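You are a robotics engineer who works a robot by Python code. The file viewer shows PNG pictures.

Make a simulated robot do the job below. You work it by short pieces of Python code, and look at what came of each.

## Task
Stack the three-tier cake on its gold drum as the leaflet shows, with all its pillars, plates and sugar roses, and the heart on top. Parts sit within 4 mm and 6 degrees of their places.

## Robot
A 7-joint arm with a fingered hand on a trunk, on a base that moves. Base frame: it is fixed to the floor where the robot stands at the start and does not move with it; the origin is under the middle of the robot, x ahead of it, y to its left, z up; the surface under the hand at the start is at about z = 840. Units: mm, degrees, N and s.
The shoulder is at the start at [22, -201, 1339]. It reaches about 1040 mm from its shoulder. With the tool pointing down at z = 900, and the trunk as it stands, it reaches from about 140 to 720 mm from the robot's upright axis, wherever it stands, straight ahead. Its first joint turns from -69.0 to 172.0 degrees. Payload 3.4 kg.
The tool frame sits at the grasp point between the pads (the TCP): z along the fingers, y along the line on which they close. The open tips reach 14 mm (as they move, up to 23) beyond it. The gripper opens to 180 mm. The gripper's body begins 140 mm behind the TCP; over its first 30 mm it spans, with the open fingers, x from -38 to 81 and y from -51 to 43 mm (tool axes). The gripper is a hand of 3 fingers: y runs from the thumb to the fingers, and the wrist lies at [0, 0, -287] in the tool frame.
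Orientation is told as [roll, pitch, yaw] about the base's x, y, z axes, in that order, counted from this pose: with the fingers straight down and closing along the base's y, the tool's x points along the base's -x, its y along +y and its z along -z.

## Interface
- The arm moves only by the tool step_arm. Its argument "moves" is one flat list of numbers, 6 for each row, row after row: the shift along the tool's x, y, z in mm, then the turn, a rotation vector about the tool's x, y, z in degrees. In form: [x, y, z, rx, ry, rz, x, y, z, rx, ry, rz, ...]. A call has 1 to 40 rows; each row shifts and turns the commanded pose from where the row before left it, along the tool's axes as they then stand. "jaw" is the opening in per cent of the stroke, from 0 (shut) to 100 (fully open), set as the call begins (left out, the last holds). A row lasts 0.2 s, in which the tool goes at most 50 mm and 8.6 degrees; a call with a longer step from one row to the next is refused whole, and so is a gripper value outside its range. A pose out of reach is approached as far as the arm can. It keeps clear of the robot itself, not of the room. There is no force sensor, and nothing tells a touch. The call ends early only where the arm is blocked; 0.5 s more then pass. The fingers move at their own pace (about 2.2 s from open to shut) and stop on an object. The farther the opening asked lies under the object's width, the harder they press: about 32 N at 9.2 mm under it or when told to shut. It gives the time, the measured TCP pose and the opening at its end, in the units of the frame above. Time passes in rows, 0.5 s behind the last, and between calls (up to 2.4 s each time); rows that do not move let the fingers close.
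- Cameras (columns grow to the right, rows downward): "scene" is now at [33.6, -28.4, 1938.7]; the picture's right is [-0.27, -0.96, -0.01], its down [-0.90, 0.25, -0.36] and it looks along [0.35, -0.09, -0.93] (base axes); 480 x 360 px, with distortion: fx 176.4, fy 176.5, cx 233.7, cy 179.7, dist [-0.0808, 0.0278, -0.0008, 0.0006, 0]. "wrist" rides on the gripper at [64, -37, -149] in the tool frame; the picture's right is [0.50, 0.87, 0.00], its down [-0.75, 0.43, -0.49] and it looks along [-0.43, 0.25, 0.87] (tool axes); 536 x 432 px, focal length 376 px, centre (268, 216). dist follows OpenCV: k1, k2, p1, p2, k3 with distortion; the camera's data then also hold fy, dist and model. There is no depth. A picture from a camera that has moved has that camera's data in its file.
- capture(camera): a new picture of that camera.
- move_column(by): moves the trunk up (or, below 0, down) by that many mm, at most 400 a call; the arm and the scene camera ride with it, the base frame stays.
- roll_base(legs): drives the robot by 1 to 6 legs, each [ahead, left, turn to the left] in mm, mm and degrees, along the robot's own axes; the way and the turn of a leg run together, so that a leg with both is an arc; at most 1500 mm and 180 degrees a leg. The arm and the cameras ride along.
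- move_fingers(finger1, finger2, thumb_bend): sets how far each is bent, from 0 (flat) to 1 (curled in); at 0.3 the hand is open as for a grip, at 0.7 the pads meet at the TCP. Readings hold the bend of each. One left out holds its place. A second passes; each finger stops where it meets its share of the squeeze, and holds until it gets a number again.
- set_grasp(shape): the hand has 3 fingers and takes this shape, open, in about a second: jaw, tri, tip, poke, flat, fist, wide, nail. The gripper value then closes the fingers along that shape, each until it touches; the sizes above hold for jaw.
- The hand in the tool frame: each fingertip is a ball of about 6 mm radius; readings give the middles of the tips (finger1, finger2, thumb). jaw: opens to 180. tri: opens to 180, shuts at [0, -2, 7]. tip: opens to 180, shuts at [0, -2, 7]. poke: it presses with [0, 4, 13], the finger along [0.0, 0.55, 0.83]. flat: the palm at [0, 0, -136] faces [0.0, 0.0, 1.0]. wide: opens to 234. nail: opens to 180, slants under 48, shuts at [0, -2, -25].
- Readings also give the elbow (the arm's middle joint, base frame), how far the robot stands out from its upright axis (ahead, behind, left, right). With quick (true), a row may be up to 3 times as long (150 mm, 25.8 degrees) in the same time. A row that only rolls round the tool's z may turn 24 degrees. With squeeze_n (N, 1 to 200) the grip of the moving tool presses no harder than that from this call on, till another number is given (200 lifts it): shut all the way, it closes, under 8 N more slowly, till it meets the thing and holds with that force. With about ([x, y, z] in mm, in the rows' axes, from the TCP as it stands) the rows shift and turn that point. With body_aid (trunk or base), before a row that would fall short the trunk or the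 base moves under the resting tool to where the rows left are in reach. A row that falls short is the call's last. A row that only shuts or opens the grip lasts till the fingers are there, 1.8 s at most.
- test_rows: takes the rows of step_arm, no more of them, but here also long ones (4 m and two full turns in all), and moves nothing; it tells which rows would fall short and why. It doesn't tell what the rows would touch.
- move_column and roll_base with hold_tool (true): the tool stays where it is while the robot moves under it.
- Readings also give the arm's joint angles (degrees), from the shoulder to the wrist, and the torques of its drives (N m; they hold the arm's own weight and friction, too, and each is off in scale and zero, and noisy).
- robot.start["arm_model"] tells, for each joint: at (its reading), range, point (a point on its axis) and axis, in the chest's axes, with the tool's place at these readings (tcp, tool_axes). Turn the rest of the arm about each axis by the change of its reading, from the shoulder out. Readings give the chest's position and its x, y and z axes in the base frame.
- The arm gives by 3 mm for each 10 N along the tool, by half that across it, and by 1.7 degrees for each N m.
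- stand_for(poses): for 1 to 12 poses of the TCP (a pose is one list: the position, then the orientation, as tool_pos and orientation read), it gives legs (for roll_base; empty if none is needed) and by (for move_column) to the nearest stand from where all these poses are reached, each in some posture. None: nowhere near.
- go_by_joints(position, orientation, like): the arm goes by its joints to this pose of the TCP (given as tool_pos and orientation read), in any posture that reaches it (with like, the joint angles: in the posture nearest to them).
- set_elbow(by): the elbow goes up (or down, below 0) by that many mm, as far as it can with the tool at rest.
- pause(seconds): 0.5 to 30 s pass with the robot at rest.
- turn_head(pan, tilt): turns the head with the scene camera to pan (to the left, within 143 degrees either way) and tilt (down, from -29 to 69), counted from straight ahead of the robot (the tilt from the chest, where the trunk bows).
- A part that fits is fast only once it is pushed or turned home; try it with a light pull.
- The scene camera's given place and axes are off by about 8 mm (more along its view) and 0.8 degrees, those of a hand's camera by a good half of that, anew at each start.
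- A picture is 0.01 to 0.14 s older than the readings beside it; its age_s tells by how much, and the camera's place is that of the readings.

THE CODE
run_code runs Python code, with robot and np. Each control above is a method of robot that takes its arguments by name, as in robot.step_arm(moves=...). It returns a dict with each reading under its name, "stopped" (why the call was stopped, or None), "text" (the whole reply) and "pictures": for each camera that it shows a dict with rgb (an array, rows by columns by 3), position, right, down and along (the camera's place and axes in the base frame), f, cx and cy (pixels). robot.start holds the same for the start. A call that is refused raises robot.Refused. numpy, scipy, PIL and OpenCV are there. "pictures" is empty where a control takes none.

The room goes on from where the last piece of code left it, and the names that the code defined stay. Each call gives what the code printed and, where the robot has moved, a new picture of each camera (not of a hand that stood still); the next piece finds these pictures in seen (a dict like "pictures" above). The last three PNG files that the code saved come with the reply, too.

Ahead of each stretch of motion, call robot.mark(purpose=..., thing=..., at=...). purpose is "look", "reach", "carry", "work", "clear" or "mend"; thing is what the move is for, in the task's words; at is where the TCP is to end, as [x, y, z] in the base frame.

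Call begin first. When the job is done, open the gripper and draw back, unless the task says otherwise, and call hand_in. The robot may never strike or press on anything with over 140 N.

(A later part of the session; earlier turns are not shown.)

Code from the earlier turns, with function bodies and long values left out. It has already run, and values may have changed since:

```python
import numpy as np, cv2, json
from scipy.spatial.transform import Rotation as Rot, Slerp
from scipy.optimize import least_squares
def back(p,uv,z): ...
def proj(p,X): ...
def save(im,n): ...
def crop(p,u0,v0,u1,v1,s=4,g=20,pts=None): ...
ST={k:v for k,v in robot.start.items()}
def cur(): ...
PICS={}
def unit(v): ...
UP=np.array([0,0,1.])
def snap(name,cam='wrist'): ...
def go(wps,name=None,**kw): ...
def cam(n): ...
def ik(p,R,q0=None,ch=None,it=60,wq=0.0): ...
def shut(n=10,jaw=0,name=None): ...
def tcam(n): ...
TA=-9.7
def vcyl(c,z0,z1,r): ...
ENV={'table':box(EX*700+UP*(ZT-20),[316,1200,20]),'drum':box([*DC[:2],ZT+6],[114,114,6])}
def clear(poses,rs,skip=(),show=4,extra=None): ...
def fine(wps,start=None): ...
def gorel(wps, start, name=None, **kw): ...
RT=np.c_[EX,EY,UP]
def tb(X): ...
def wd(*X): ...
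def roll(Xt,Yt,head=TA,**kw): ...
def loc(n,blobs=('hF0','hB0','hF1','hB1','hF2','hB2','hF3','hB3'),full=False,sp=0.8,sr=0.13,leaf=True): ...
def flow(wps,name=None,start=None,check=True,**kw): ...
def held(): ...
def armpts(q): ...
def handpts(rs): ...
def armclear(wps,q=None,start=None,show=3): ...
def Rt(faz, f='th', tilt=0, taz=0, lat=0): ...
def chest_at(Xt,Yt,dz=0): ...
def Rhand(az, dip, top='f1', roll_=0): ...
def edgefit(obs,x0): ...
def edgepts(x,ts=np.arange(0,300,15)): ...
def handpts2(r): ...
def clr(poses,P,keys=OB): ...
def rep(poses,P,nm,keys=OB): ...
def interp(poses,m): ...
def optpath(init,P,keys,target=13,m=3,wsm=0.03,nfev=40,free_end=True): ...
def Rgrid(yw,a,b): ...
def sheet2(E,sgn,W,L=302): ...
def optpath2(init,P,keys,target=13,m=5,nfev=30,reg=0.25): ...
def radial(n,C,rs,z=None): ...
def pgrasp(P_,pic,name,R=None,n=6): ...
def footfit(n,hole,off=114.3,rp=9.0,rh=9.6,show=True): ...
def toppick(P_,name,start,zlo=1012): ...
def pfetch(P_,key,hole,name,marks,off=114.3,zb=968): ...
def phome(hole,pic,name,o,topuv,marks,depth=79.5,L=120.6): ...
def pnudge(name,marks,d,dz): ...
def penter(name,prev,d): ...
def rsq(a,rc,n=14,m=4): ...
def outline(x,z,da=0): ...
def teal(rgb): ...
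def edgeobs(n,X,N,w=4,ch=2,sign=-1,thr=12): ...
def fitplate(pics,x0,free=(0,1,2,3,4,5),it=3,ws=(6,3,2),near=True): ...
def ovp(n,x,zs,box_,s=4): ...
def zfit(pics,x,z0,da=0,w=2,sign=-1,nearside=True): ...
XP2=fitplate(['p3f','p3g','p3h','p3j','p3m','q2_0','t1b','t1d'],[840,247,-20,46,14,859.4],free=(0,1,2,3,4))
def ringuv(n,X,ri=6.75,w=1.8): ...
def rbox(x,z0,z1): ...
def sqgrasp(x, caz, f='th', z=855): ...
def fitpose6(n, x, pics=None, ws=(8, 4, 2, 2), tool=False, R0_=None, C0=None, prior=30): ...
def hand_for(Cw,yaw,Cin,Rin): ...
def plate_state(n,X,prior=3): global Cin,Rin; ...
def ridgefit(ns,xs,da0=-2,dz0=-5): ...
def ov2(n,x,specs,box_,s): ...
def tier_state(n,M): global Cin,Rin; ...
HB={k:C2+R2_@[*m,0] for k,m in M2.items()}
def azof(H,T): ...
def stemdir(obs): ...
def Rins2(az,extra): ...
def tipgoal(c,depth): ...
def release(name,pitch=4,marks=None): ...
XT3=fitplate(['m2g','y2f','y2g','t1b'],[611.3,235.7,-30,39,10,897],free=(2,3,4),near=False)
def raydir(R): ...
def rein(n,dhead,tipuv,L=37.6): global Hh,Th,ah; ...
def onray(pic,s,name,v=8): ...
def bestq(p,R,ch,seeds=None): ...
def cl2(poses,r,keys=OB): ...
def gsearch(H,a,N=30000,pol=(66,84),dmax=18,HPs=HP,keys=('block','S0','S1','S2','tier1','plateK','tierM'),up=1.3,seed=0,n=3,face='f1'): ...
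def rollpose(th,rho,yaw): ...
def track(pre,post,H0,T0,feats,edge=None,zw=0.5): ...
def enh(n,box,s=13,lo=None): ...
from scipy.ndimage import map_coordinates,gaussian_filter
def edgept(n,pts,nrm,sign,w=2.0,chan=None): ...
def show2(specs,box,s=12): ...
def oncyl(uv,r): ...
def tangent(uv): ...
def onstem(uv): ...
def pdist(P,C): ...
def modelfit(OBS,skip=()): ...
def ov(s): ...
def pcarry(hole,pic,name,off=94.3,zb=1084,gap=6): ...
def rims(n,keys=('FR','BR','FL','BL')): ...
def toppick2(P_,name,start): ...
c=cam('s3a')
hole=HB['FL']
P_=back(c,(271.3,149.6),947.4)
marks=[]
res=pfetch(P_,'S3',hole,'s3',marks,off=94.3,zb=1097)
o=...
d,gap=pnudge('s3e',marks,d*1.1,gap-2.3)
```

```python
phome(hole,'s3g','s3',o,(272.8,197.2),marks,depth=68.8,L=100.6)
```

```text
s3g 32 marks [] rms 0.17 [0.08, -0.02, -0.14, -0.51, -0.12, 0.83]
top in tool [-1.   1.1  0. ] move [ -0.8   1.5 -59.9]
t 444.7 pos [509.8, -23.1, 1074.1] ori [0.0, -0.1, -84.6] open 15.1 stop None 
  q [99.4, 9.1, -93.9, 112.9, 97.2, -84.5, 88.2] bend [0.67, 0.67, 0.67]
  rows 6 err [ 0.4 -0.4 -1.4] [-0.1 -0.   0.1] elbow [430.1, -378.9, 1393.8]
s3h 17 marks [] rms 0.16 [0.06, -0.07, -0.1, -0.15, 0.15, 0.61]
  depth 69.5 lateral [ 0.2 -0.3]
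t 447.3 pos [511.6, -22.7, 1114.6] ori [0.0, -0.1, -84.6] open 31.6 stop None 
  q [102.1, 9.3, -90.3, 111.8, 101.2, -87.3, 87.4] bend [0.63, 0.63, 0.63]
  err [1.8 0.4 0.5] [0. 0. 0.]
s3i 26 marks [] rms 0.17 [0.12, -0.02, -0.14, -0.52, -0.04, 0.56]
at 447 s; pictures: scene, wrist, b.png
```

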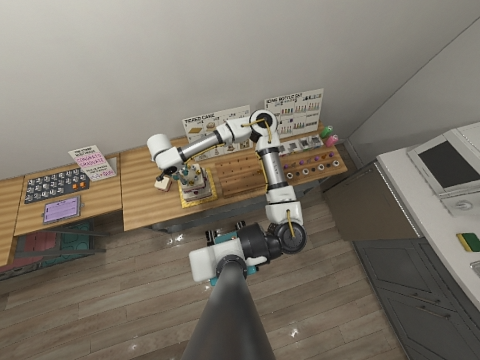

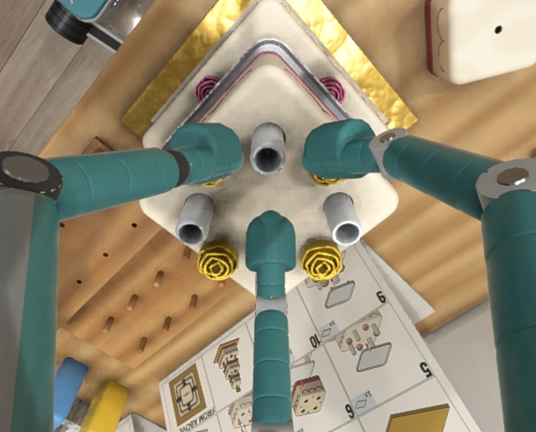

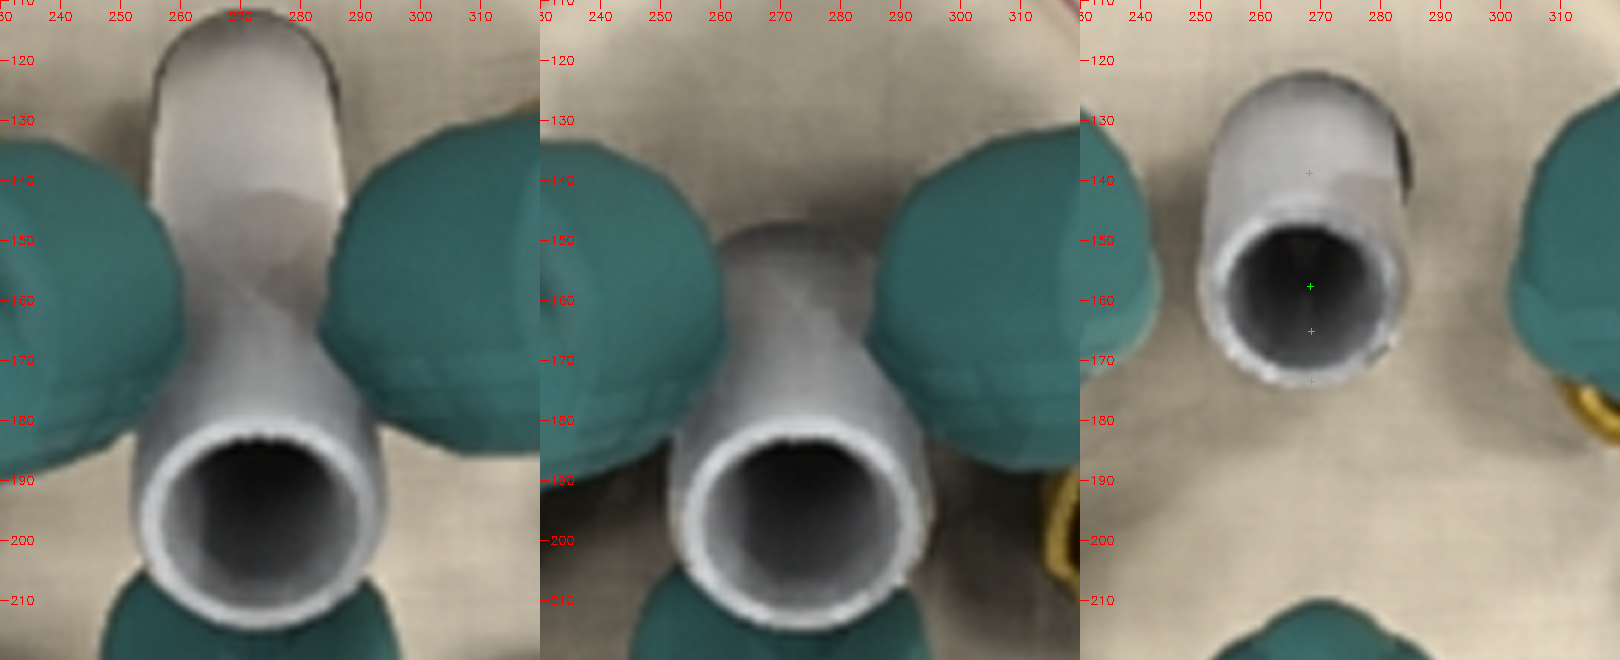

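```python
ENV['sFL']=vcyl(HB['FL'],1050,1083,9)
print(XP2,XT3,[k for k in PICS if k[0] in 'km'])
```

```text
[832.8 246.2 -23.9  47.6  19.5 859.4] [611.3 235.7 -30.2  39.3  11.2 897. ] ['k1a', 'k1b', 'k1c', 'k1d', 'k1e', 'k1f', 'k1g', 'k1h', 'k1i', 'm2a', 'm2b', 'm2c', 'm2d', 'm2e', 'm2f', 'm2g']
at 447 s; pictures: none, as the robot has not moved
```

```python
ks=[k for k in PICS if k[:2]=='k1'];print(ks)
for k in ks: print(k,tb(cam(k)['tp']),PICS[k]['tips'].tolist())
ims=[]
for k in ['k1a','k1b','k1c','k1e','k1g','k1i']:
    if k in PICS:
        im=PICS[k]['rgb'].copy();cv2.putText(im,k,(5,15),0,0.5,(255,0,0),1);ims.append(im)
while len(ims)%3: ims.append(np.zeros_like(ims[0]))
save(np.vstack([np.hstack(ims[i:i+3]) for i in range(0,len(ims),3)]),'a.png')
ims=[]
for n in ['s0i','s1i','s1g','s2i']:
    c=cam(n);u=proj(c,wd(XP2[0],XP2[1],859));r=60
    ims.append(crop(PICS[n],u[0]-r,u[1]-r,u[0]+r,u[1]+r,3,g=0,pts=[u]))
save(np.hstack(ims),'b.png')
```

```text
['k1a', 'k1b', 'k1c', 'k1d', 'k1e', 'k1f', 'k1g', 'k1h', 'k1i']
k1a [ 665.2   59.  1033.3] [[81.7, 46.9, 7.6], [-82.6, 47.6, 8.3], [0.6, -94.0, 6.7]]
k1b [773.   84.9 896.1] [[81.7, 46.9, 7.6], [-82.6, 47.6, 8.3], [0.6, -94.0, 6.7]]
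k1c [772.2  87.4 862.8] [[81.7, 46.9, 7.6], [-82.6, 47.6, 8.3], [0.6, -94.0, 6.7]]
k1d [772.2  88.3 861.6] [[71.0, 41.3, 8.3], [-73.1, 44.3, 6.4], [-0.3, -82.4, 7.6]]
k1e [ 528.3   26.2 1005.9] [[69.7, 41.0, 7.8], [-74.5, 43.4, 8.3], [-0.3, -82.4, 7.6]]
k1f [528.   26.7 999.3] [[69.7, 41.0, 7.8], [-74.5, 43.4, 8.3], [-0.3, -82.4, 7.6]]
k1g [529.5  26.6 992.6] [[69.7, 41.0, 7.8], [-74.5, 43.4, 8.3], [-0.3, -82.4, 7.6]]
k1h [528.9  27.3 984.6] [[69.7, 41.0, 7.8], [-74.5, 43.4, 8.3], [-0.3, -82.4, 7.6]]
k1i [ 528.2   26.9 1030.5] [[80.6, 46.5, 6.7], [-81.1, 45.2, 8.5], [-0.2, -92.9, 7.0]]
Traceback (most recent call last):
  File "code291", line 13, in <module>
    save(np.hstack(ims),'b.png')
         ~~~~~~~~~^^^^^
ValueError: all the input array dimensions except for the concatenation axis must match exactly, but along dimension 0, the array at index 0 has size 360 and the array at index 3 has size 359
at 447 s; pictures: a.png
```

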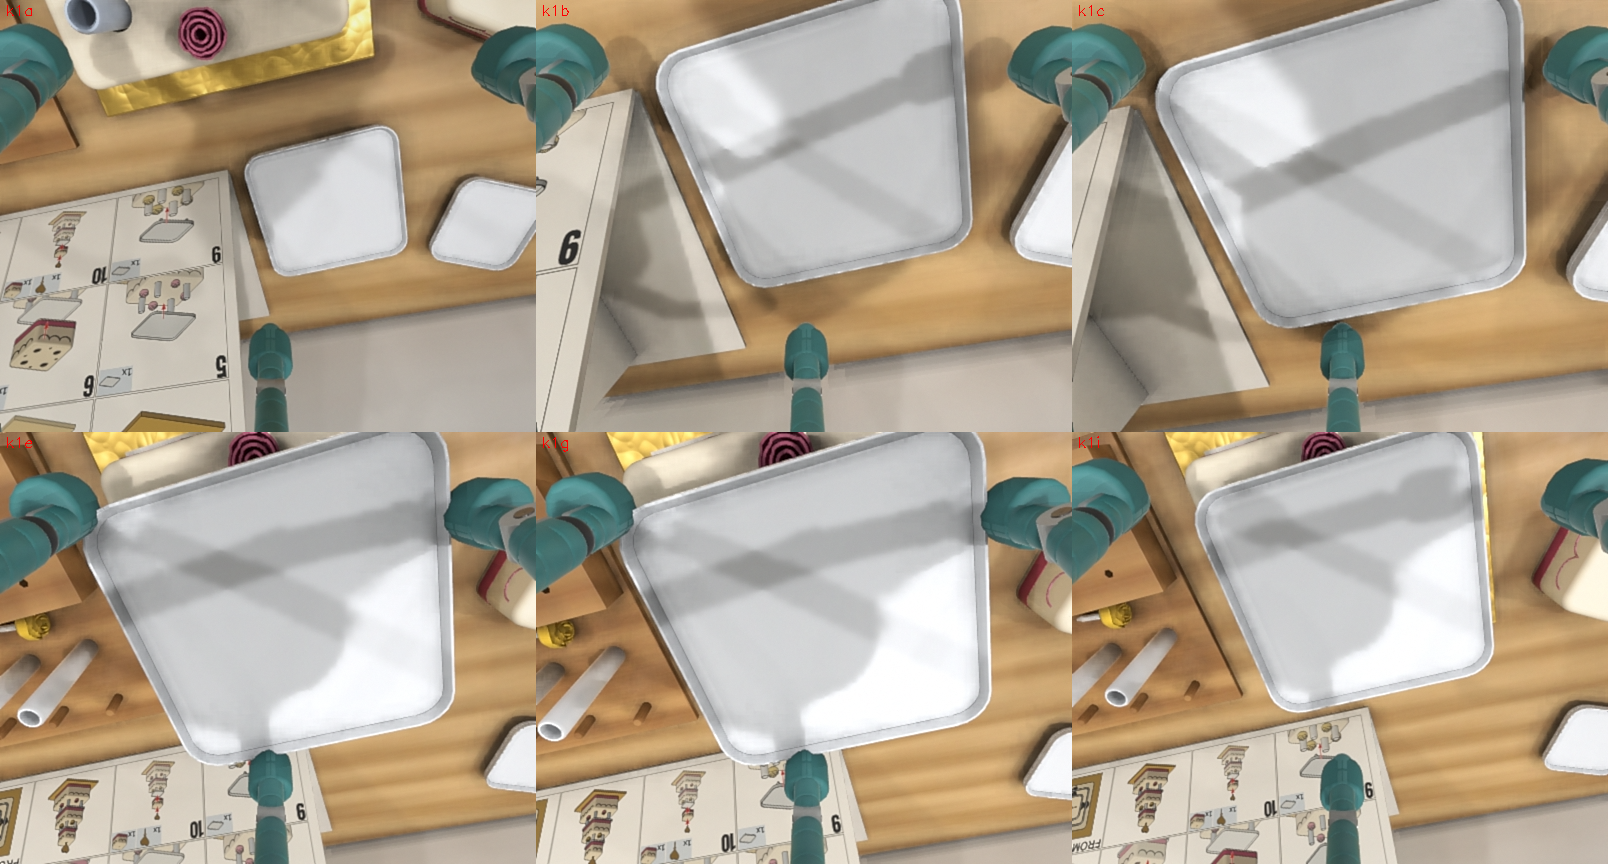

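```python
print([(k,tb([*PICS[k]['base'][:2],0])[:2].round()) for k in('k1c','m2b','p1a','q2b')],ST['stands out'],ST['trunk travel left (down, up)'])
CC=wd(538.3,32.4,0)
for st in[(115,375),(115,345)]:
    ch=chest_at(*st);print(st)
    gp,Rp_,rr=sqgrasp(XP2,200,'th',855.1);q=np.array([70,30,-90,50,90,-85,20.])
    for nm_,P_,R in[('plate',gp,Rp_),('plate hi',wd(650,150,1130),Rp_),('place',CC+1092*UP,Rt(225,'th')),('place hi',CC+1130*UP,Rt(225,'th')),('tier',wd(611,236,878),Rt(195,'th')),('tplace',CC+1160*UP,Rt(225,'th')),('heart',wd(509,-386,920),Rt(180,'th')),('heart hi',wd(520,-200,1200),Rt(180,'th')),('hplace',CC+1225*UP,Rt(180,'th'))]:
        q,e=ik(P_,R,q,ch,it=150);print('  ',nm_,q.round(),round(e,1))
print(rr,(rr-6)/1.17)
```

```text
[('k1c', array([118., 479.])), ('m2b', array([118., 479.])), ('p1a', array([ 96., 132.])), ('q2b', array([-52., 111.]))] [479.0, 285.0, 268.0, 295.0] [-443.0, 99.0]
(115, 375)
   plate [ 75.  17. -91.  56.  81. -77.  19.] 0.0
   plate hi [ 94.  53. -82. 113.  96. -99.  40.] 0.0
   place [ 89.  78. -81. 131.  95. -96.   8.] 0.1
   place hi [  93.   78.  -78.  130.  100. -100.    8.] 0.0
   tier [ 71.  45. -94. 115.  70. -80.  58.] 0.0
   tplace [  97.   77.  -78.  128.  103. -103.    8.] 0.0
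   heart [ 78.  83. -97.  68.  97. -71. -16.] 0.1
   heart hi [  99.   89.  -76.  104.   96. -112.   17.] 0.0
   hplace [ 102.   74.  -72.  124.  110. -111.   55.] 0.0
(115, 345)
   plate [ 75.  14. -92.  54.  81. -77.  20.] 0.0
   plate hi [ 94.  50. -81. 113.  96. -99.  43.] 0.0
   place [ 89.  75. -80. 133.  95. -96.  13.] 0.1
   place hi [  93.   75.  -78.  131.  100. -100.   13.] 0.0
   tier [ 71.  41. -94. 114.  70. -81.  60.] 0.0
   tplace [  97.   74.  -78.  130.  104. -103.   13.] 0.0
   heart [ 78.  86. -97.  76.  94. -71. -10.] 0.0
   heart hi [  98.   88.  -74.  109.   98. -112.   22.] 0.0
   hplace [ 101.   71.  -71.  126.  111. -111.   60.] 0.0
59.565711491880855 45.782659394769965
at 447 s; pictures: none, as the robot has not moved
```

```python
TAG='small plate';robot.mark(purpose='reach',thing=TAG,at=gp.round(1).tolist())
r=roll(113,372);snap('k2a');loc('k2a',blobs=());c=cam('k2a');print(tb(c['tp']))
O,_=outline(XP2,XP2[5]);O3,_=outline(XT3,XT3[5])
save(crop(PICS['k2a'],0,0,536,432,2,g=40,pts=proj(c,np.vstack([O[::3],O3[::3]]))),'a.png')
```

```text
leg [25.9, 445.2, 0.0]
t 450.6 pos [610.8, 410.3, 1115.1] ori [0.0, -0.2, -84.6] open 31.5 stop None 
  q [102.1, 9.2, -90.3, 111.7, 101.3, -87.3, 87.4] bend [0.63, 0.63, 0.63]
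  base [109.1 372.6   0. ] -9.5 [175.6, 345.8, 1335.7]
k2a 4 marks [] rms 0.06 [0.1, 0.05, -0.08, -0.33, 0.11, -0.31]
[ 532.6  507.4 1114.8]
at 451 s; pictures: scene, wrist, a.png
```

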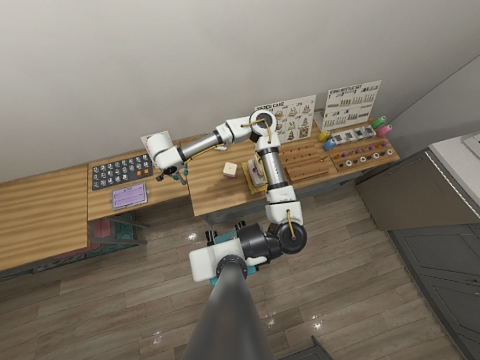

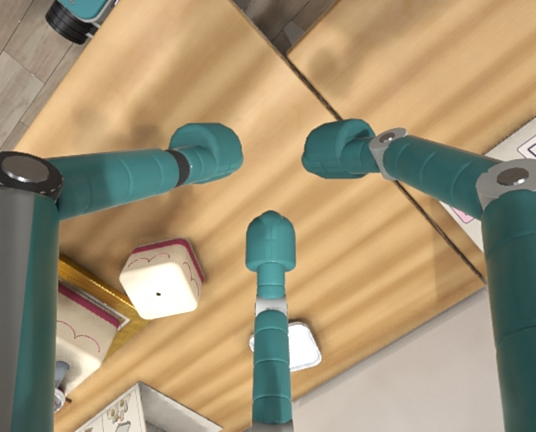

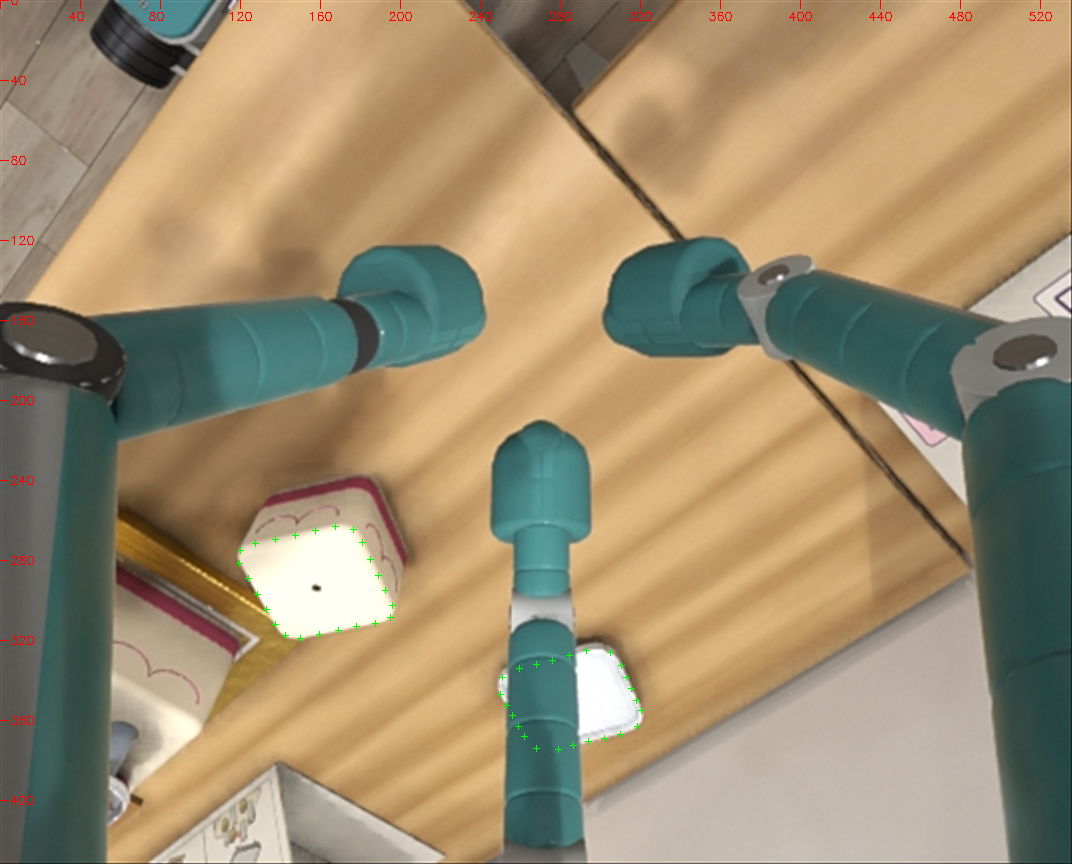

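```python
p,R=cur();pre=gp+40*UP
Rm=Rot.from_rotvec(0.6*Rot.from_matrix(Rp_@R.T).as_rotvec()).as_matrix()@R
wps=[(wd(700,350,1040),Rm,45,8),(pre+wd(-15,12,45),Rp_,45,8),(pre,Rp_,25,8)]
o_=clear(fine(wps),68,show=4);armclear(wps)
if o_[0][0]>20:
    flow(wps,'k2b',jaw=53);loc('k2b',blobs=('c0',));print(ST['fingertips'])
    X2=fitplate(['k2b'],XP2,free=(0,1,2));c=cam('k2b');O,_=outline(X2,X2[5])
    save(crop(PICS['k2b'],0,0,536,432,2,g=40,pts=proj(c,O[::2])),'a.png')
```

```text
clear [(32.4, 'plate2', 'f2ball', 59), (49.1, 'table', 'f1ball', 59), (52.5, 'wall', 'f2mid', 59), (81.5, 'tier3', 'thball', 46)] of 60
  arm [(34.2, 'wall', 3, 24), (121.7, 'sBL', 12, 24), (130.4, 'sFL', 14, 24)] q [  82.   18. -100.   59.   90.  -75.   21.] ikerr 0.0
t 454.2 pos [856.2, 101.2, 900.8] ori [0.2, 0.1, -79.1] open 123.6 stop None 
  q [82.3, 18.1, -99.1, 60.5, 88.7, -75.9, 22.6] bend [0.42, 0.42, 0.43]
  rows 12 err [-0.7 -0.  -1.6] [ 0.1 -0.2 -0.5] elbow [512.3, -3.4, 1278.0]
k2b no landmarks
[[58.9, 34.6, 7.2], [-58.4, 33.6, 7.1], [0.6, -67.8, 6.9]]
[832.78, 245.8, -23.99, 47.56, 19.47, 859.4] {'k2b': 53} med 0.45
at 454 s; pictures: scene, wrist, a.png
```

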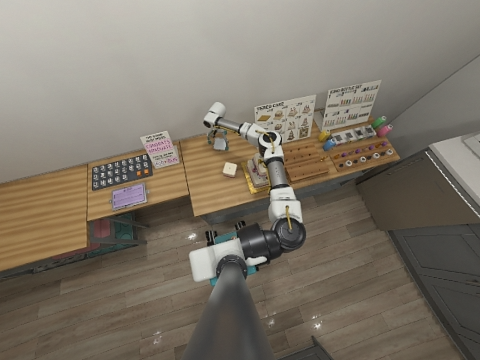

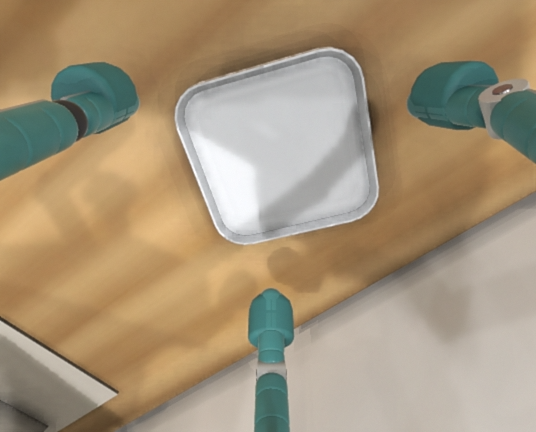

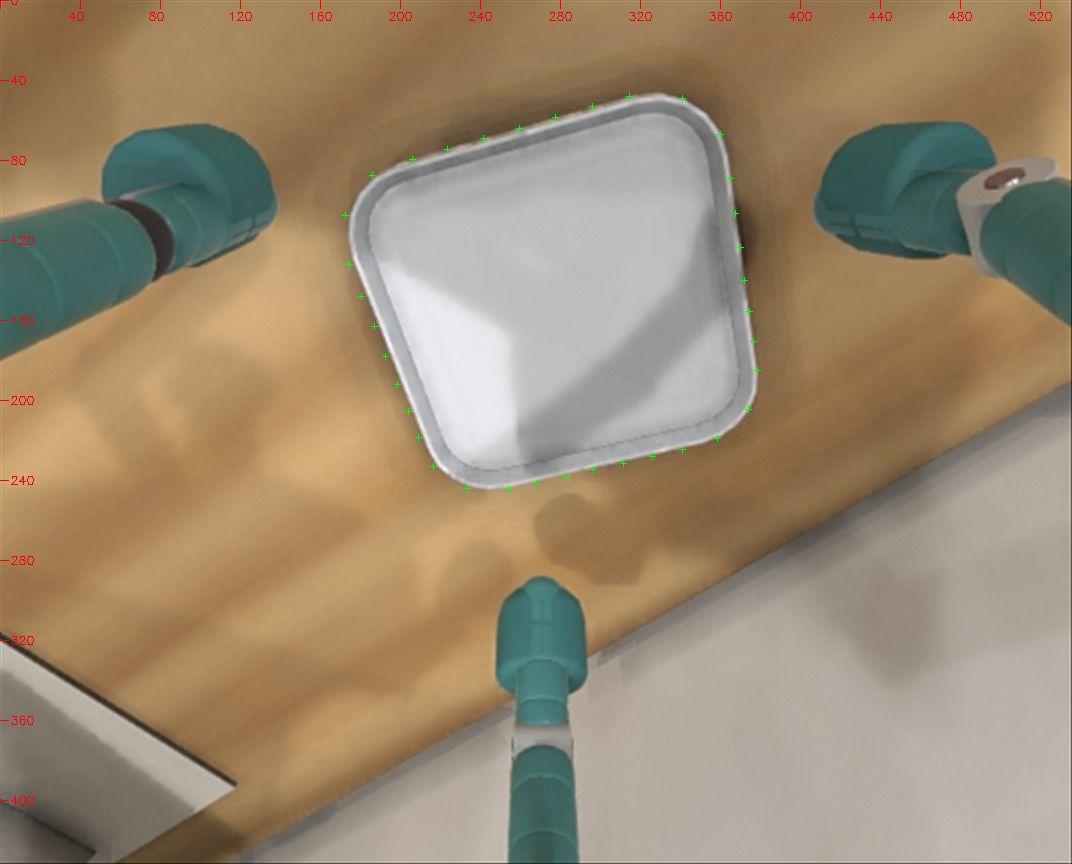

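```python
L=[]
for n,p in PICS.items():
    if 'tp' not in p or p['rgb'].shape[0]!=432 or n=='k2b': continue
    c=cam(n);P_=wd(XP2[0],XP2[1],859);d=(P_-c['position'])@c['along'];u=proj(c,P_)
    if 50<d<420 and 0<u[0]<536 and 0<u[1]<432: L.append((round(d),n))
print(sorted(L))
Xa=fitplate(['k2b'],X2,free=(0,1,2,3,4))
Xb=fitplate(['k2b','k1a','k1b','k1c','s1i','s1g','s1d','s2i','s0i','s0g'],X2,free=(0,1,2,3,4,5))
Xc=fitplate(['k1a','k1b','k1c','s1i','s1g','s1d','s2i','s0i','s0g'],X2,free=(0,1,2,3,4,5))
C_,R_,O_=fitpose6('k2b',Xb,prior=30)
save(crop(PICS['k2b'],160,35,400,255,5,g=20,pts=proj(cam('k2b'),O_[::2])),'a.png')
```

```text
[(235, 'm2a'), (331, 't1e'), (371, 't1b'), (373, 'k1a'), (380, 'l0e'), (393, 'l0d'), (407, 'p3h'), (410, 'p3g'), (420, 'p3f')]
[832.88, 246.51, -24.08, 46.9, 18.57, 859.4] {'k2b': 72} med 0.25
[833.47, 246.49, -24.11, 47.44, 19.35, 858.7] {'k2b': 69, 'k1a': 56, 'k1b': 21, 'k1c': 8, 's1i': 72, 's1g': 72, 's1d': 72, 's2i': 44, 's0i': 48, 's0g': 50} med 0.26
[835.65, 248.04, -24.31, 47.97, 19.56, 856.25] {'k1a': 56, 'k1b': 22, 'k1c': 11, 's1i': 72, 's1g': 72, 's1d': 72, 's2i': 45, 's0i': 48, 's0g': 50} med 0.25
k2b 100 pts rms 0.28 centre [833.5 246.1 857. ] rpy [0.07, -0.72, -24.07] in tool [-0.5  6.8 43.8]
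at 454 s; pictures: a.png
```

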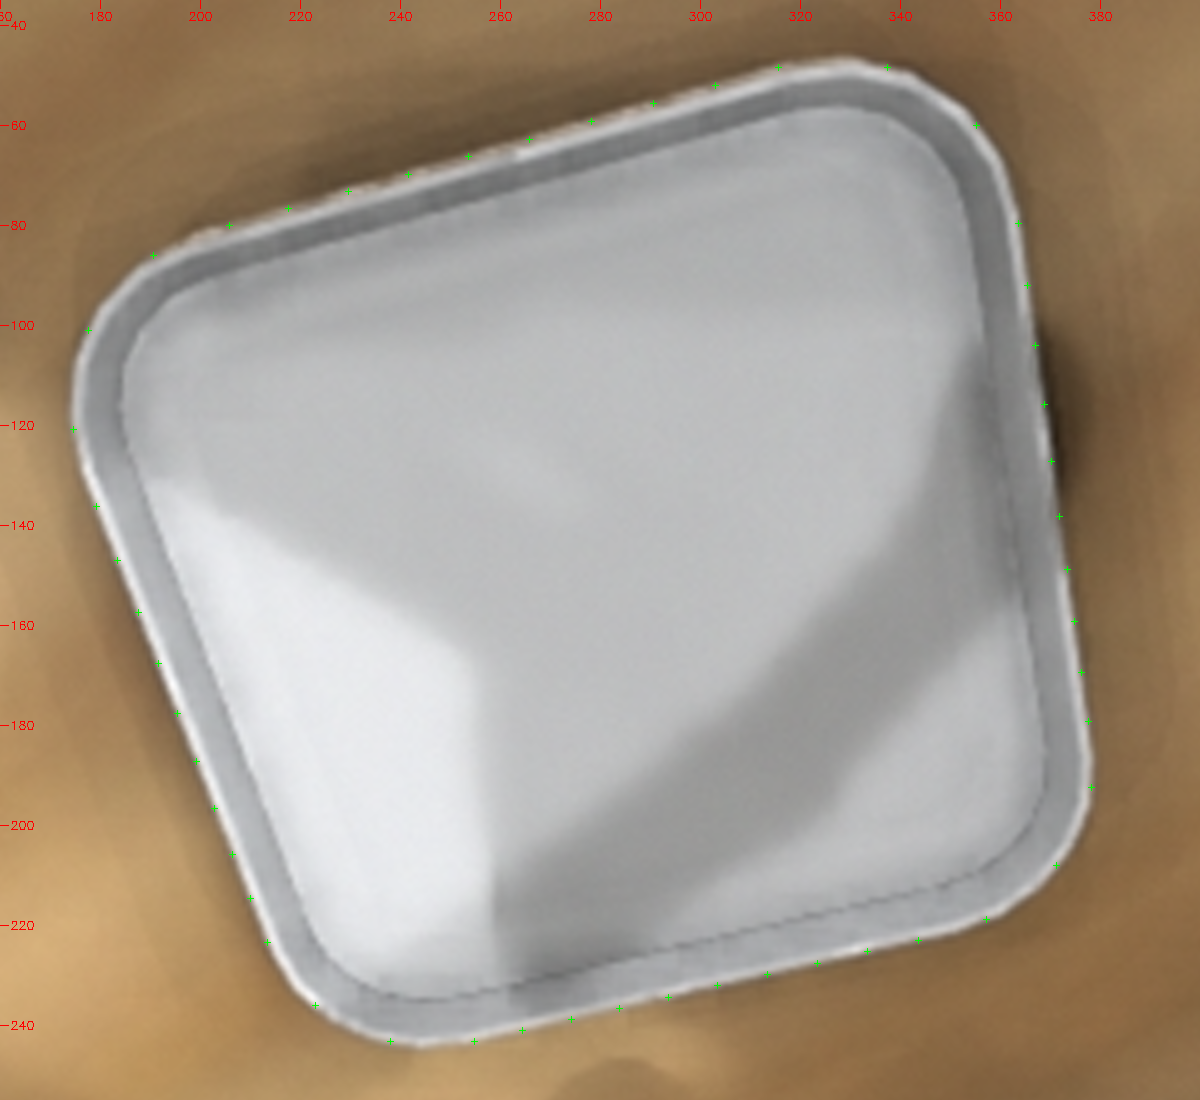

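```python
XS=np.array([832.95,246.5,-24.08,47.0,18.7,859.1]);gp,Rp_,rr=sqgrasp(XS,200,'th',855.0);print(rr,tb(gp))
gorel([(gp+12*UP,Rp_,14,3),(gp,Rp_,6,3)],'k2b','k2c');C_,R_,O_=fitpose6('k2c',XS,prior=60);print(ST['fingertips'],tb(cam('k2c')['tp']))
save(crop(PICS['k2c'],0,0,536,432,2,g=40,pts=proj(cam('k2c'),O_[::3])),'a.png')
```

```text
59.033815886016 [827.6 244.5 862.3]
t 455.7 pos [857.2, 100.7, 863.0] ori [-0.1, 0.0, -78.3] open 123.6 stop None 
  q [79.4, 15.2, -100.6, 54.8, 88.7, -73.1, 19.7] bend [0.42, 0.42, 0.43]
  err [ 0.2 -0.8  0.7] [-0.   0.1  0.5]
k2c 98 pts rms 0.31 centre [832.7 245.7 858.6] rpy [0.31, -1.05, -23.78] in tool [0.1 5.1 4.3]
[[58.9, 34.6, 7.2], [-58.4, 33.6, 7.1], [0.6, -67.8, 6.9]] [828.  243.7 863. ]
at 456 s; pictures: scene, wrist, a.png
```

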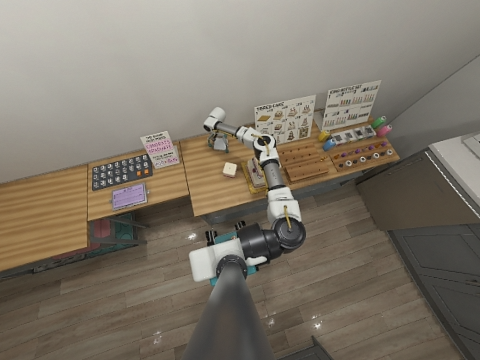

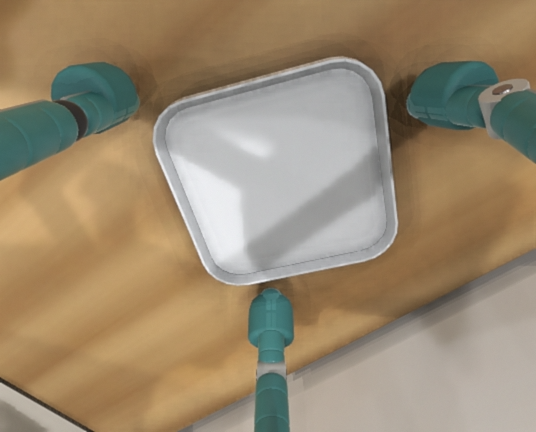

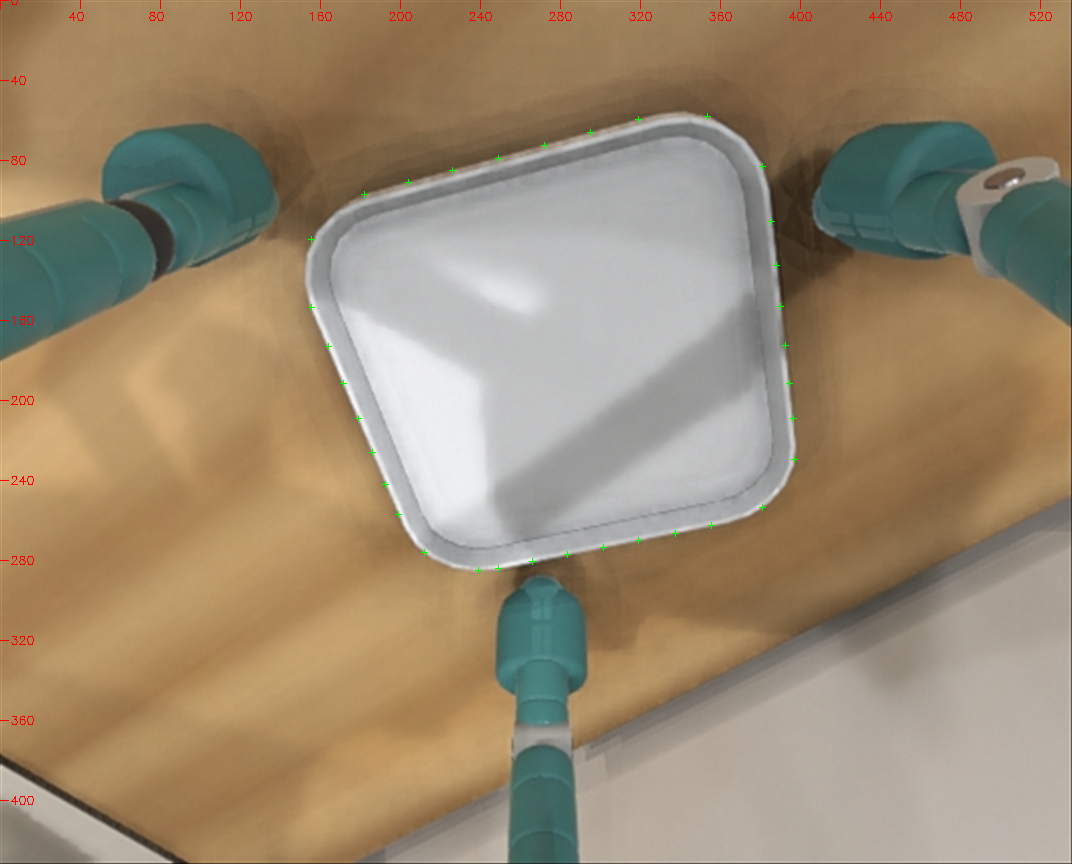

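```python
p,R=cur();go([(p-1.3*UP,R,2,1)]);shut(12,0,'k2d');C_,R_,O_=fitpose6('k2d',XS,prior=30);c=cam('k2d')
Cin=c['tR'].T@(C_-c['tp']);Rin=c['tR'].T@R_
save(crop(PICS['k2d'],100,30,460,330,3,g=40,pts=proj(c,O_[::3])),'a.png')
```

```text
t 456.2 pos [856.2, 101.6, 861.3] ori [-0.2, 0.0, -78.4] open 123.6 stop None 
  q [79.2, 15.1, -100.6, 54.6, 88.6, -73.0, 19.6] bend [0.42, 0.42, 0.43]
  err [-1.   0.9 -0.4] [-0.   0.1 -0.1]
t 457.7 pos [856.3, 102.0, 861.3] ori [-0.1, 0.0, -78.4] open 99.1 stop None 
  q [79.2, 15.1, -100.6, 54.6, 88.6, -73.0, 19.7] bend [0.49, 0.47, 0.48]
  tips [[46.5, 27.0, 8.1], [-49.9, 30.8, 7.2], [0.7, -55.8, 6.6]]
k2d 82 pts rms 0.22 centre [831.8 244.8 858.7] rpy [0.58, -1.04, -20.59] in tool [-1.8  4.6  2.5]
at 458 s; pictures: scene, wrist, a.png
```

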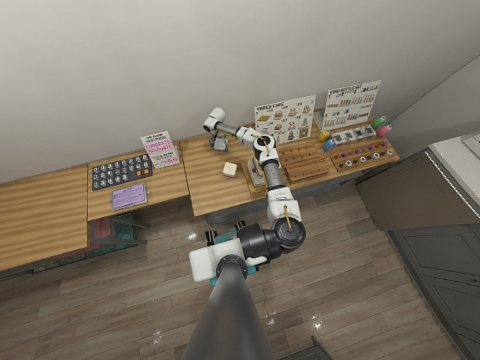

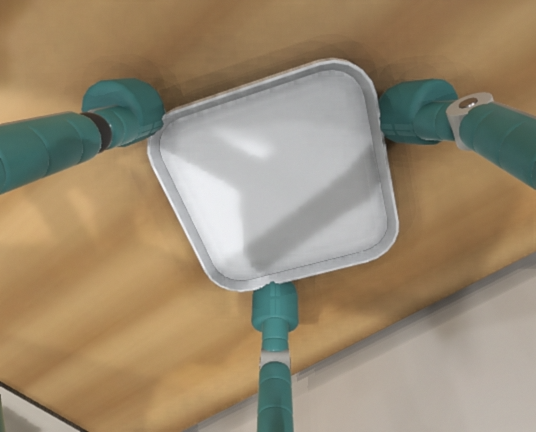

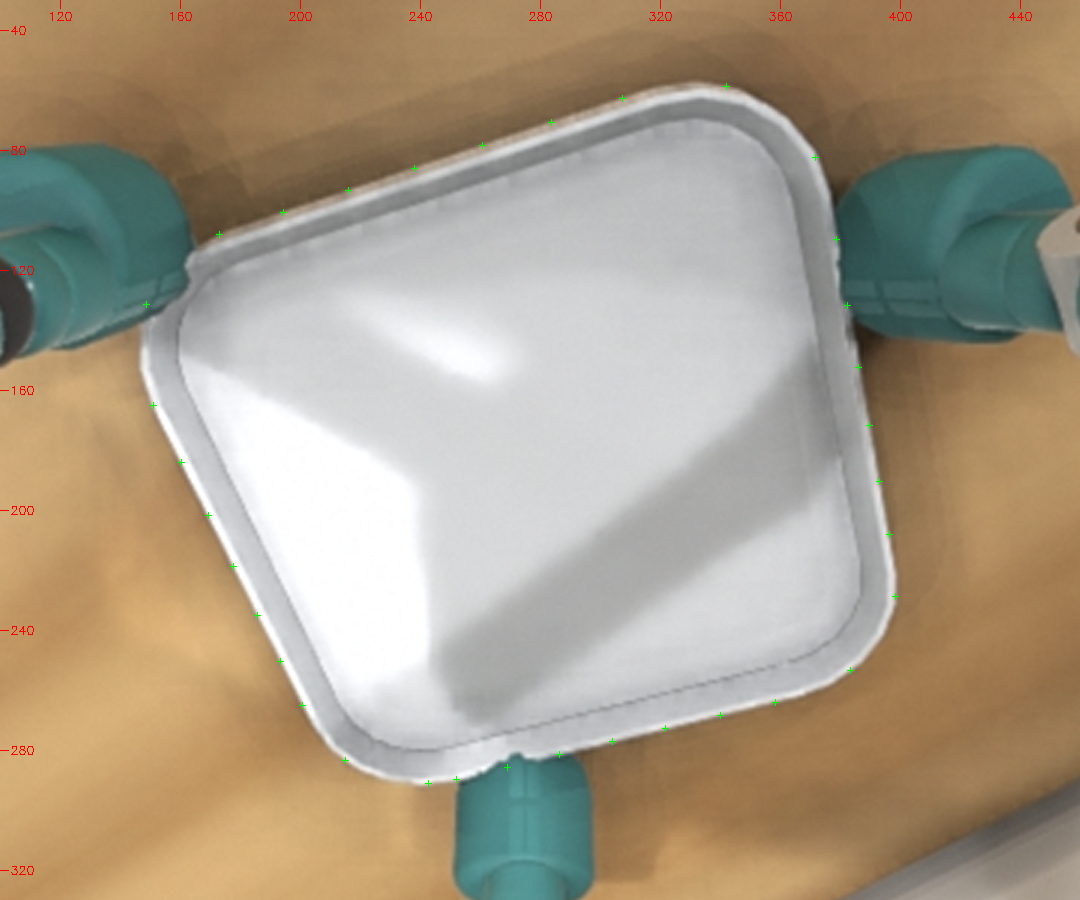

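```python
ENV.pop('plate2',None)
Rfit0=Rin.copy();Cl,Rl,_=fitpose6('k2d',np.r_[831.8,244.8,-20.6,XS[3:]],prior=30000);Cin=c['tR'].T@(Cl-c['tp']);Rin=c['tR'].T@Rl;Rlev0=Rin.copy();Cfit0=c['tR'].T@(C_-c['tp'])
C2c=np.mean([HB[k] for k in('FL','FR','BL','BR')],0)*[1,1,0];print(tb(C2c))
g=hand_for(C2c+1108*UP,0.24,Cin,Rin);p,R=cur();print(tb(g[0]))
Rh=lambda t:Rot.from_rotvec(t*Rot.from_matrix(g[1]@R.T).as_rotvec()).as_matrix()@R
wps=[(p+12*UP,R,8,3),(p+wd(-8,0,50),R,25,3),(wd(750,205,1050),Rh(0.4),40,4),(wd(660,135,1128),Rh(0.8),40,4),(wd(560,55,1136),g[1],35,4),(g[0]+16*UP,g[1],18,3),(g[0],g[1],9,3)]
P,N=rsq(47,18.7,n=5,m=2);ex=np.vstack([np.c_[Cin+np.c_[P*0.93,0*P[:,0]-3.5]@Rin.T,np.full(len(P),4.5)],[[*(Cin+Rin@[30.75*a,30.75*b,-14]),5] for a in(-1,1) for b in(-1,1)]])
o_=clear(fine(wps)[3:-3],56,extra=ex,show=5);armclear(wps)
if o_[0][0]>14:
    robot.mark(purpose='carry',thing=TAG,at=(g[0]-19*UP).round(1).tolist())
    flow(wps,'k2e');loc('k2e',blobs=('c0',));C_,R_,O_=fitpose6('k2e',XS,R0_=cam('k2e')['tR']@Rfit0,C0=cam('k2e')['tp']+cam('k2e')['tR']@Cfit0,prior=10,ws=(5,3,2,2))
    save(crop(PICS['k2e'],0,0,536,432,2,g=40,pts=proj(cam('k2e'),O_[::3])),'a.png');print(ST['fingertips'])
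```

```text
k2d 82 pts rms 0.55 centre [831.8 245.1 859.1] rpy [0.0, -0.0, -20.93] in tool [-1.6  4.7  2.2]
[537.7  32.1   0. ]
[ 533.2   30.1 1110.2]
  clear [(23.5, 'sFR', 'held', 62), (24.0, 'sBL', 'held', 62), (24.0, 'sBR', 'held', 62), (24.0, 'sFL', 'held', 62), (27.3, 'table', 'held', 0)] of 63
  arm [(34.9, 'wall', 3, 0), (105.5, 'sBL', 12, 0), (114.8, 'sFL', 14, 0)] q [104.  78. -94. 131.  98. -95.  11.] ikerr 0.0
t 462.2 pos [532.6, -60.7, 1112.4] ori [-0.2, 0.3, -57.2] open 97.9 stop None 
  q [105.1, 76.4, -94.0, 130.9, 99.5, -95.9, 12.5] bend [0.49, 0.47, 0.48]
  rows 19 err [ 2.  -0.5  2.2] [0.2 0.2 0. ] elbow [213.7, -233.1, 1362.1]
k2e 33 marks [] rms 0.18 [0.06, 0.06, -0.01, -0.59, 0.72, 0.2]
k2e 57 pts rms 0.35 centre [ 537.7   32.7 1111.1] rpy [1.1, -0.55, -1.08] in tool [-0.5  3.9  1.5]
[[45.9, 27.2, 7.4], [-49.3, 27.9, 6.7], [0.7, -55.8, 6.6]]
at 462 s; pictures: scene, wrist, a.png
```

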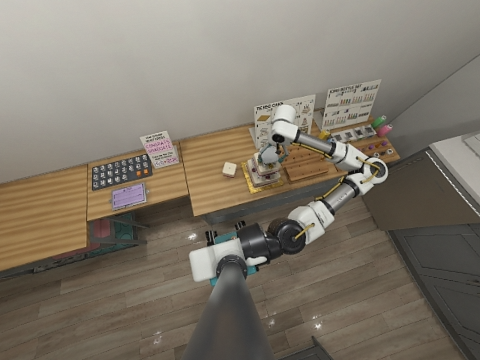

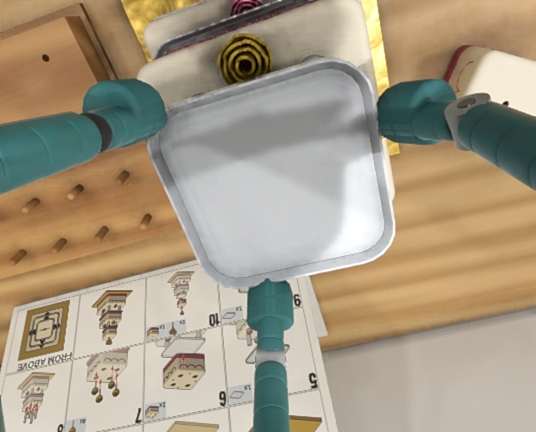

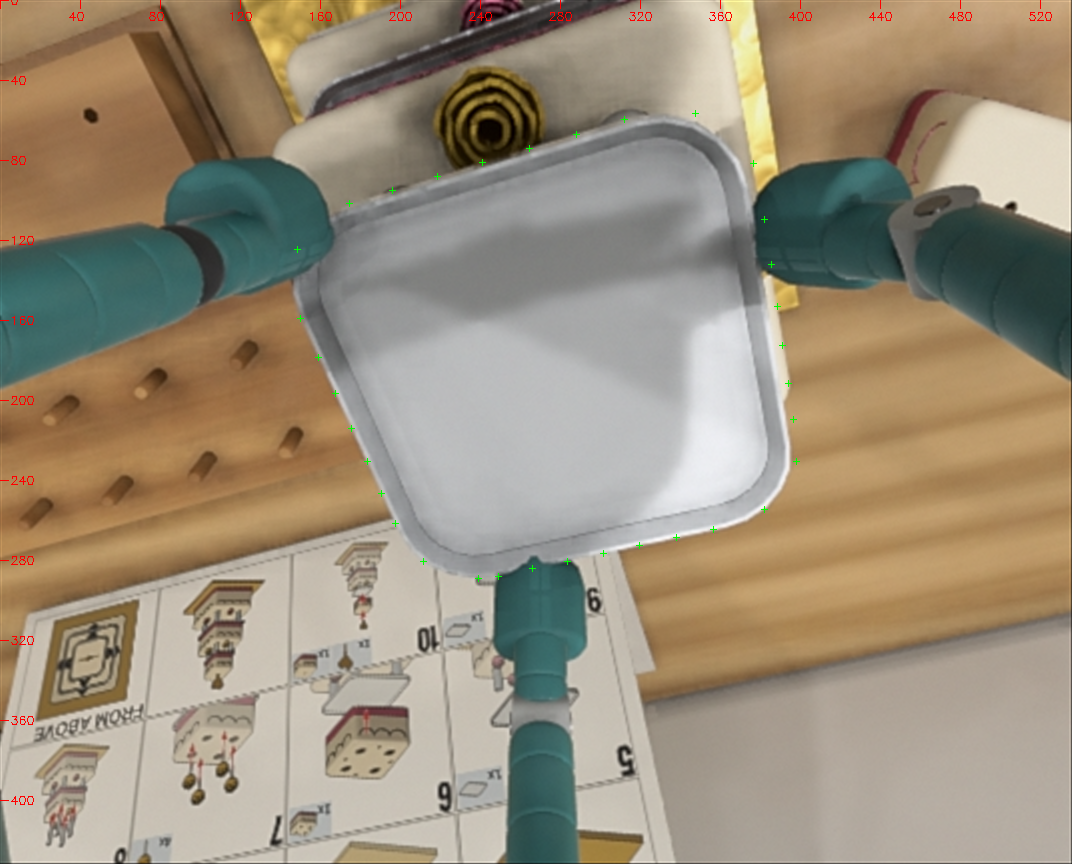

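```python
def innerobs(n,C,R,h,r,dz,kind,w=2.5,tool=False):
    c=tcam(n) if tool else cam(n);im=PICS[n]['rgb'].astype(float);g=gaussian_filter(np.log(im.mean(2)+5),0.6);P,N=rsq(h,r,n=14,m=6);P3=np.c_[P,np.full(len(P),dz)];N3=np.c_[N,0*N[:,0]]
    U=proj(c,C+P3@R.T);NN=proj(c,C+(P3+N3*0.5)@R.T)-U;Tn=proj(c,C+(P3+np.c_[-N[:,1],N[:,0],0*N[:,0]]*0.5)@R.T)-U;out=[];s=np.arange(-w-1,w+1.01,0.1)
    for p3,u,nn,t in zip(P3,U,NN,Tn):
        t=unit(t);nn=np.array([-t[1],t[0]])*np.sign(np.array([-t[1],t[0]])@nn)
        if not(6<u[0]<530 and 6<u[1]<426): continue
        col=im[int(u[1])-3:int(u[1])+4,int(u[0])-3:int(u[0])+4].reshape(-1,3)
        if ((col[:,1]-col[:,0])>25).any(): continue
        v=np.mean([map_coordinates(g,[u[1]+s*nn[1]+k*t[1],u[0]+s*nn[0]+k*t[0]],order=3,prefilter=False) for k in(-1.5,-0.5,0.5,1.5)],0);d=np.gradient(v)*10*(1 if kind=='rim' else -1);i=10+d[10:-10].argmax()
        if d[i]>0.02 and 10<i<len(s)-11: out.append((p3,u+s[i]*nn,nn))
    return out
def fitinner(n,C,R,sh,free_shape=False,level=False,tool=False,verbose=True):
    c=tcam(n) if tool else cam(n);sh=np.array(sh,float)
    for w in(4,2.5,1.5):
        ob=[(k,)+o for k,(h,r,dz,kind) in enumerate([(sh[0],sh[1],0,'rim'),(sh[2],sh[3],sh[4],'floor')]) for o in innerobs(n,C,R,h,r,dz,kind,w,tool)]
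        K=np.array([o[0] for o in ob]);P3=np.array([o[1] for o in ob]);U=np.array([o[2] for o in ob]);NN=np.array([o[3] for o in ob])
        def f(y):
            s2=y[6:] if free_shape else np.zeros(5);Q=P3.copy()
            for k,(dh,dr,h,r) in enumerate([(s2[0],s2[1],sh[0],sh[1]),(s2[2],s2[3],sh[2],sh[3])]):
                m=K==k;q=np.maximum(np.abs(Q[m,:2])-(h-r),0);nn=np.sign(Q[m,:2])*q/np.linalg.norm(q,axis=1)[:,None];Q[m,:2]+=nn*(dh*np.abs(nn).sum(1)-dr*(np.abs(nn).sum(1)-1))[:,None]
            Q[K==1,2]+=s2[4];pr=list(y[3:5]*(3e4 if level else 2))+([y[2]*1e3] if free_shape else [])
            return np.r_[((proj(c,C+y[:3]+Q@(Rot.from_rotvec(y[3:6]).as_matrix()@R).T)-U)*NN).sum(1),pr]
        s=least_squares(f,np.zeros(11 if free_shape else 6),loss='soft_l1',f_scale=0.3);C=C+s.x[:3];R=Rot.from_rotvec(s.x[3:6]).as_matrix()@R
        if free_shape: sh=sh+s.x[6:]
    if verbose: print(n,(K==0).sum(),(K==1).sum(),'rms %.2f'%s.fun.std(),'centre',tb(C).round(2).tolist(),'rpy',Rot.from_matrix(RT.T@R).as_euler('xyz',degrees=True).round(2).tolist(),'in tool',c['tR'].T@(C-c['tp']),sh.round(2).tolist() if free_shape else '')
    return C,R,sh
SH=[45.9,17.6,42.8,14.5,-3]
for n,Cq,yw in(('k2b',wd(832.9,246.5,859.1),-24.1),('k2c',wd(832.7,245.7,858.8),-24),('k2d',wd(831.8,245,858.8),-20.8)):
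    Cq,Rq,SH=fitinner(n,Cq,Rot.from_euler('z',yw+TA,degrees=True).as_matrix(),SH,free_shape=True,level=True)
Cd,Rd,_=fitinner('k2d',Cq,Rq,SH);cd=cam('k2d');ce=cam('k2e')
Ce,Re,_=fitinner('k2e',ce['tp']+ce['tR']@cd['tR'].T@(Cd-cd['tp']),ce['tR']@cd['tR'].T@Rd,SH)
def ovl(n,C,R): return proj(cam(n),np.vstack([C+np.c_[rsq(h,r,n=5,m=3)[0],np.full(len(rsq(h,r,n=5,m=3)[0]),dz)]@R.T for h,r,dz in((SH[0],SH[1],0),(SH[2],SH[3],SH[4]))]))
save(crop(PICS['k2e'],135,40,415,300,4,g=20,pts=ovl('k2e',Ce,Re)),'a.png')
```

```text
k2b 79 75 rms 0.20 centre [832.98, 246.5, 859.1] rpy [-0.0, 0.0, -24.14] in tool [ 0.1  6.4 41.7] [45.44, 16.94, 42.61, 14.1, -3.86]
k2c 79 78 rms 0.21 centre [833.14, 245.62, 858.8] rpy [-0.0, 0.0, -23.88] in tool [-0.1  5.5  4.2] [45.58, 16.98, 42.69, 14.21, -3.91]
k2d 71 77 rms 0.26 centre [832.37, 244.88, 858.8] rpy [0.0, 0.0, -20.77] in tool [-1.9  5.1  2.5] [45.58, 16.94, 42.72, 14.26, -3.9]
k2d 71 77 rms 0.26 centre [832.35, 244.88, 858.9] rpy [0.09, 0.17, -20.76] in tool [-1.9  5.1  2.4] 
k2e 69 75 rms 0.17 centre [538.52, 31.39, 1109.21] rpy [2.21, -1.2, -0.69] in tool [-2.1  3.6  3.4]
at 462 s; pictures: a.png
```

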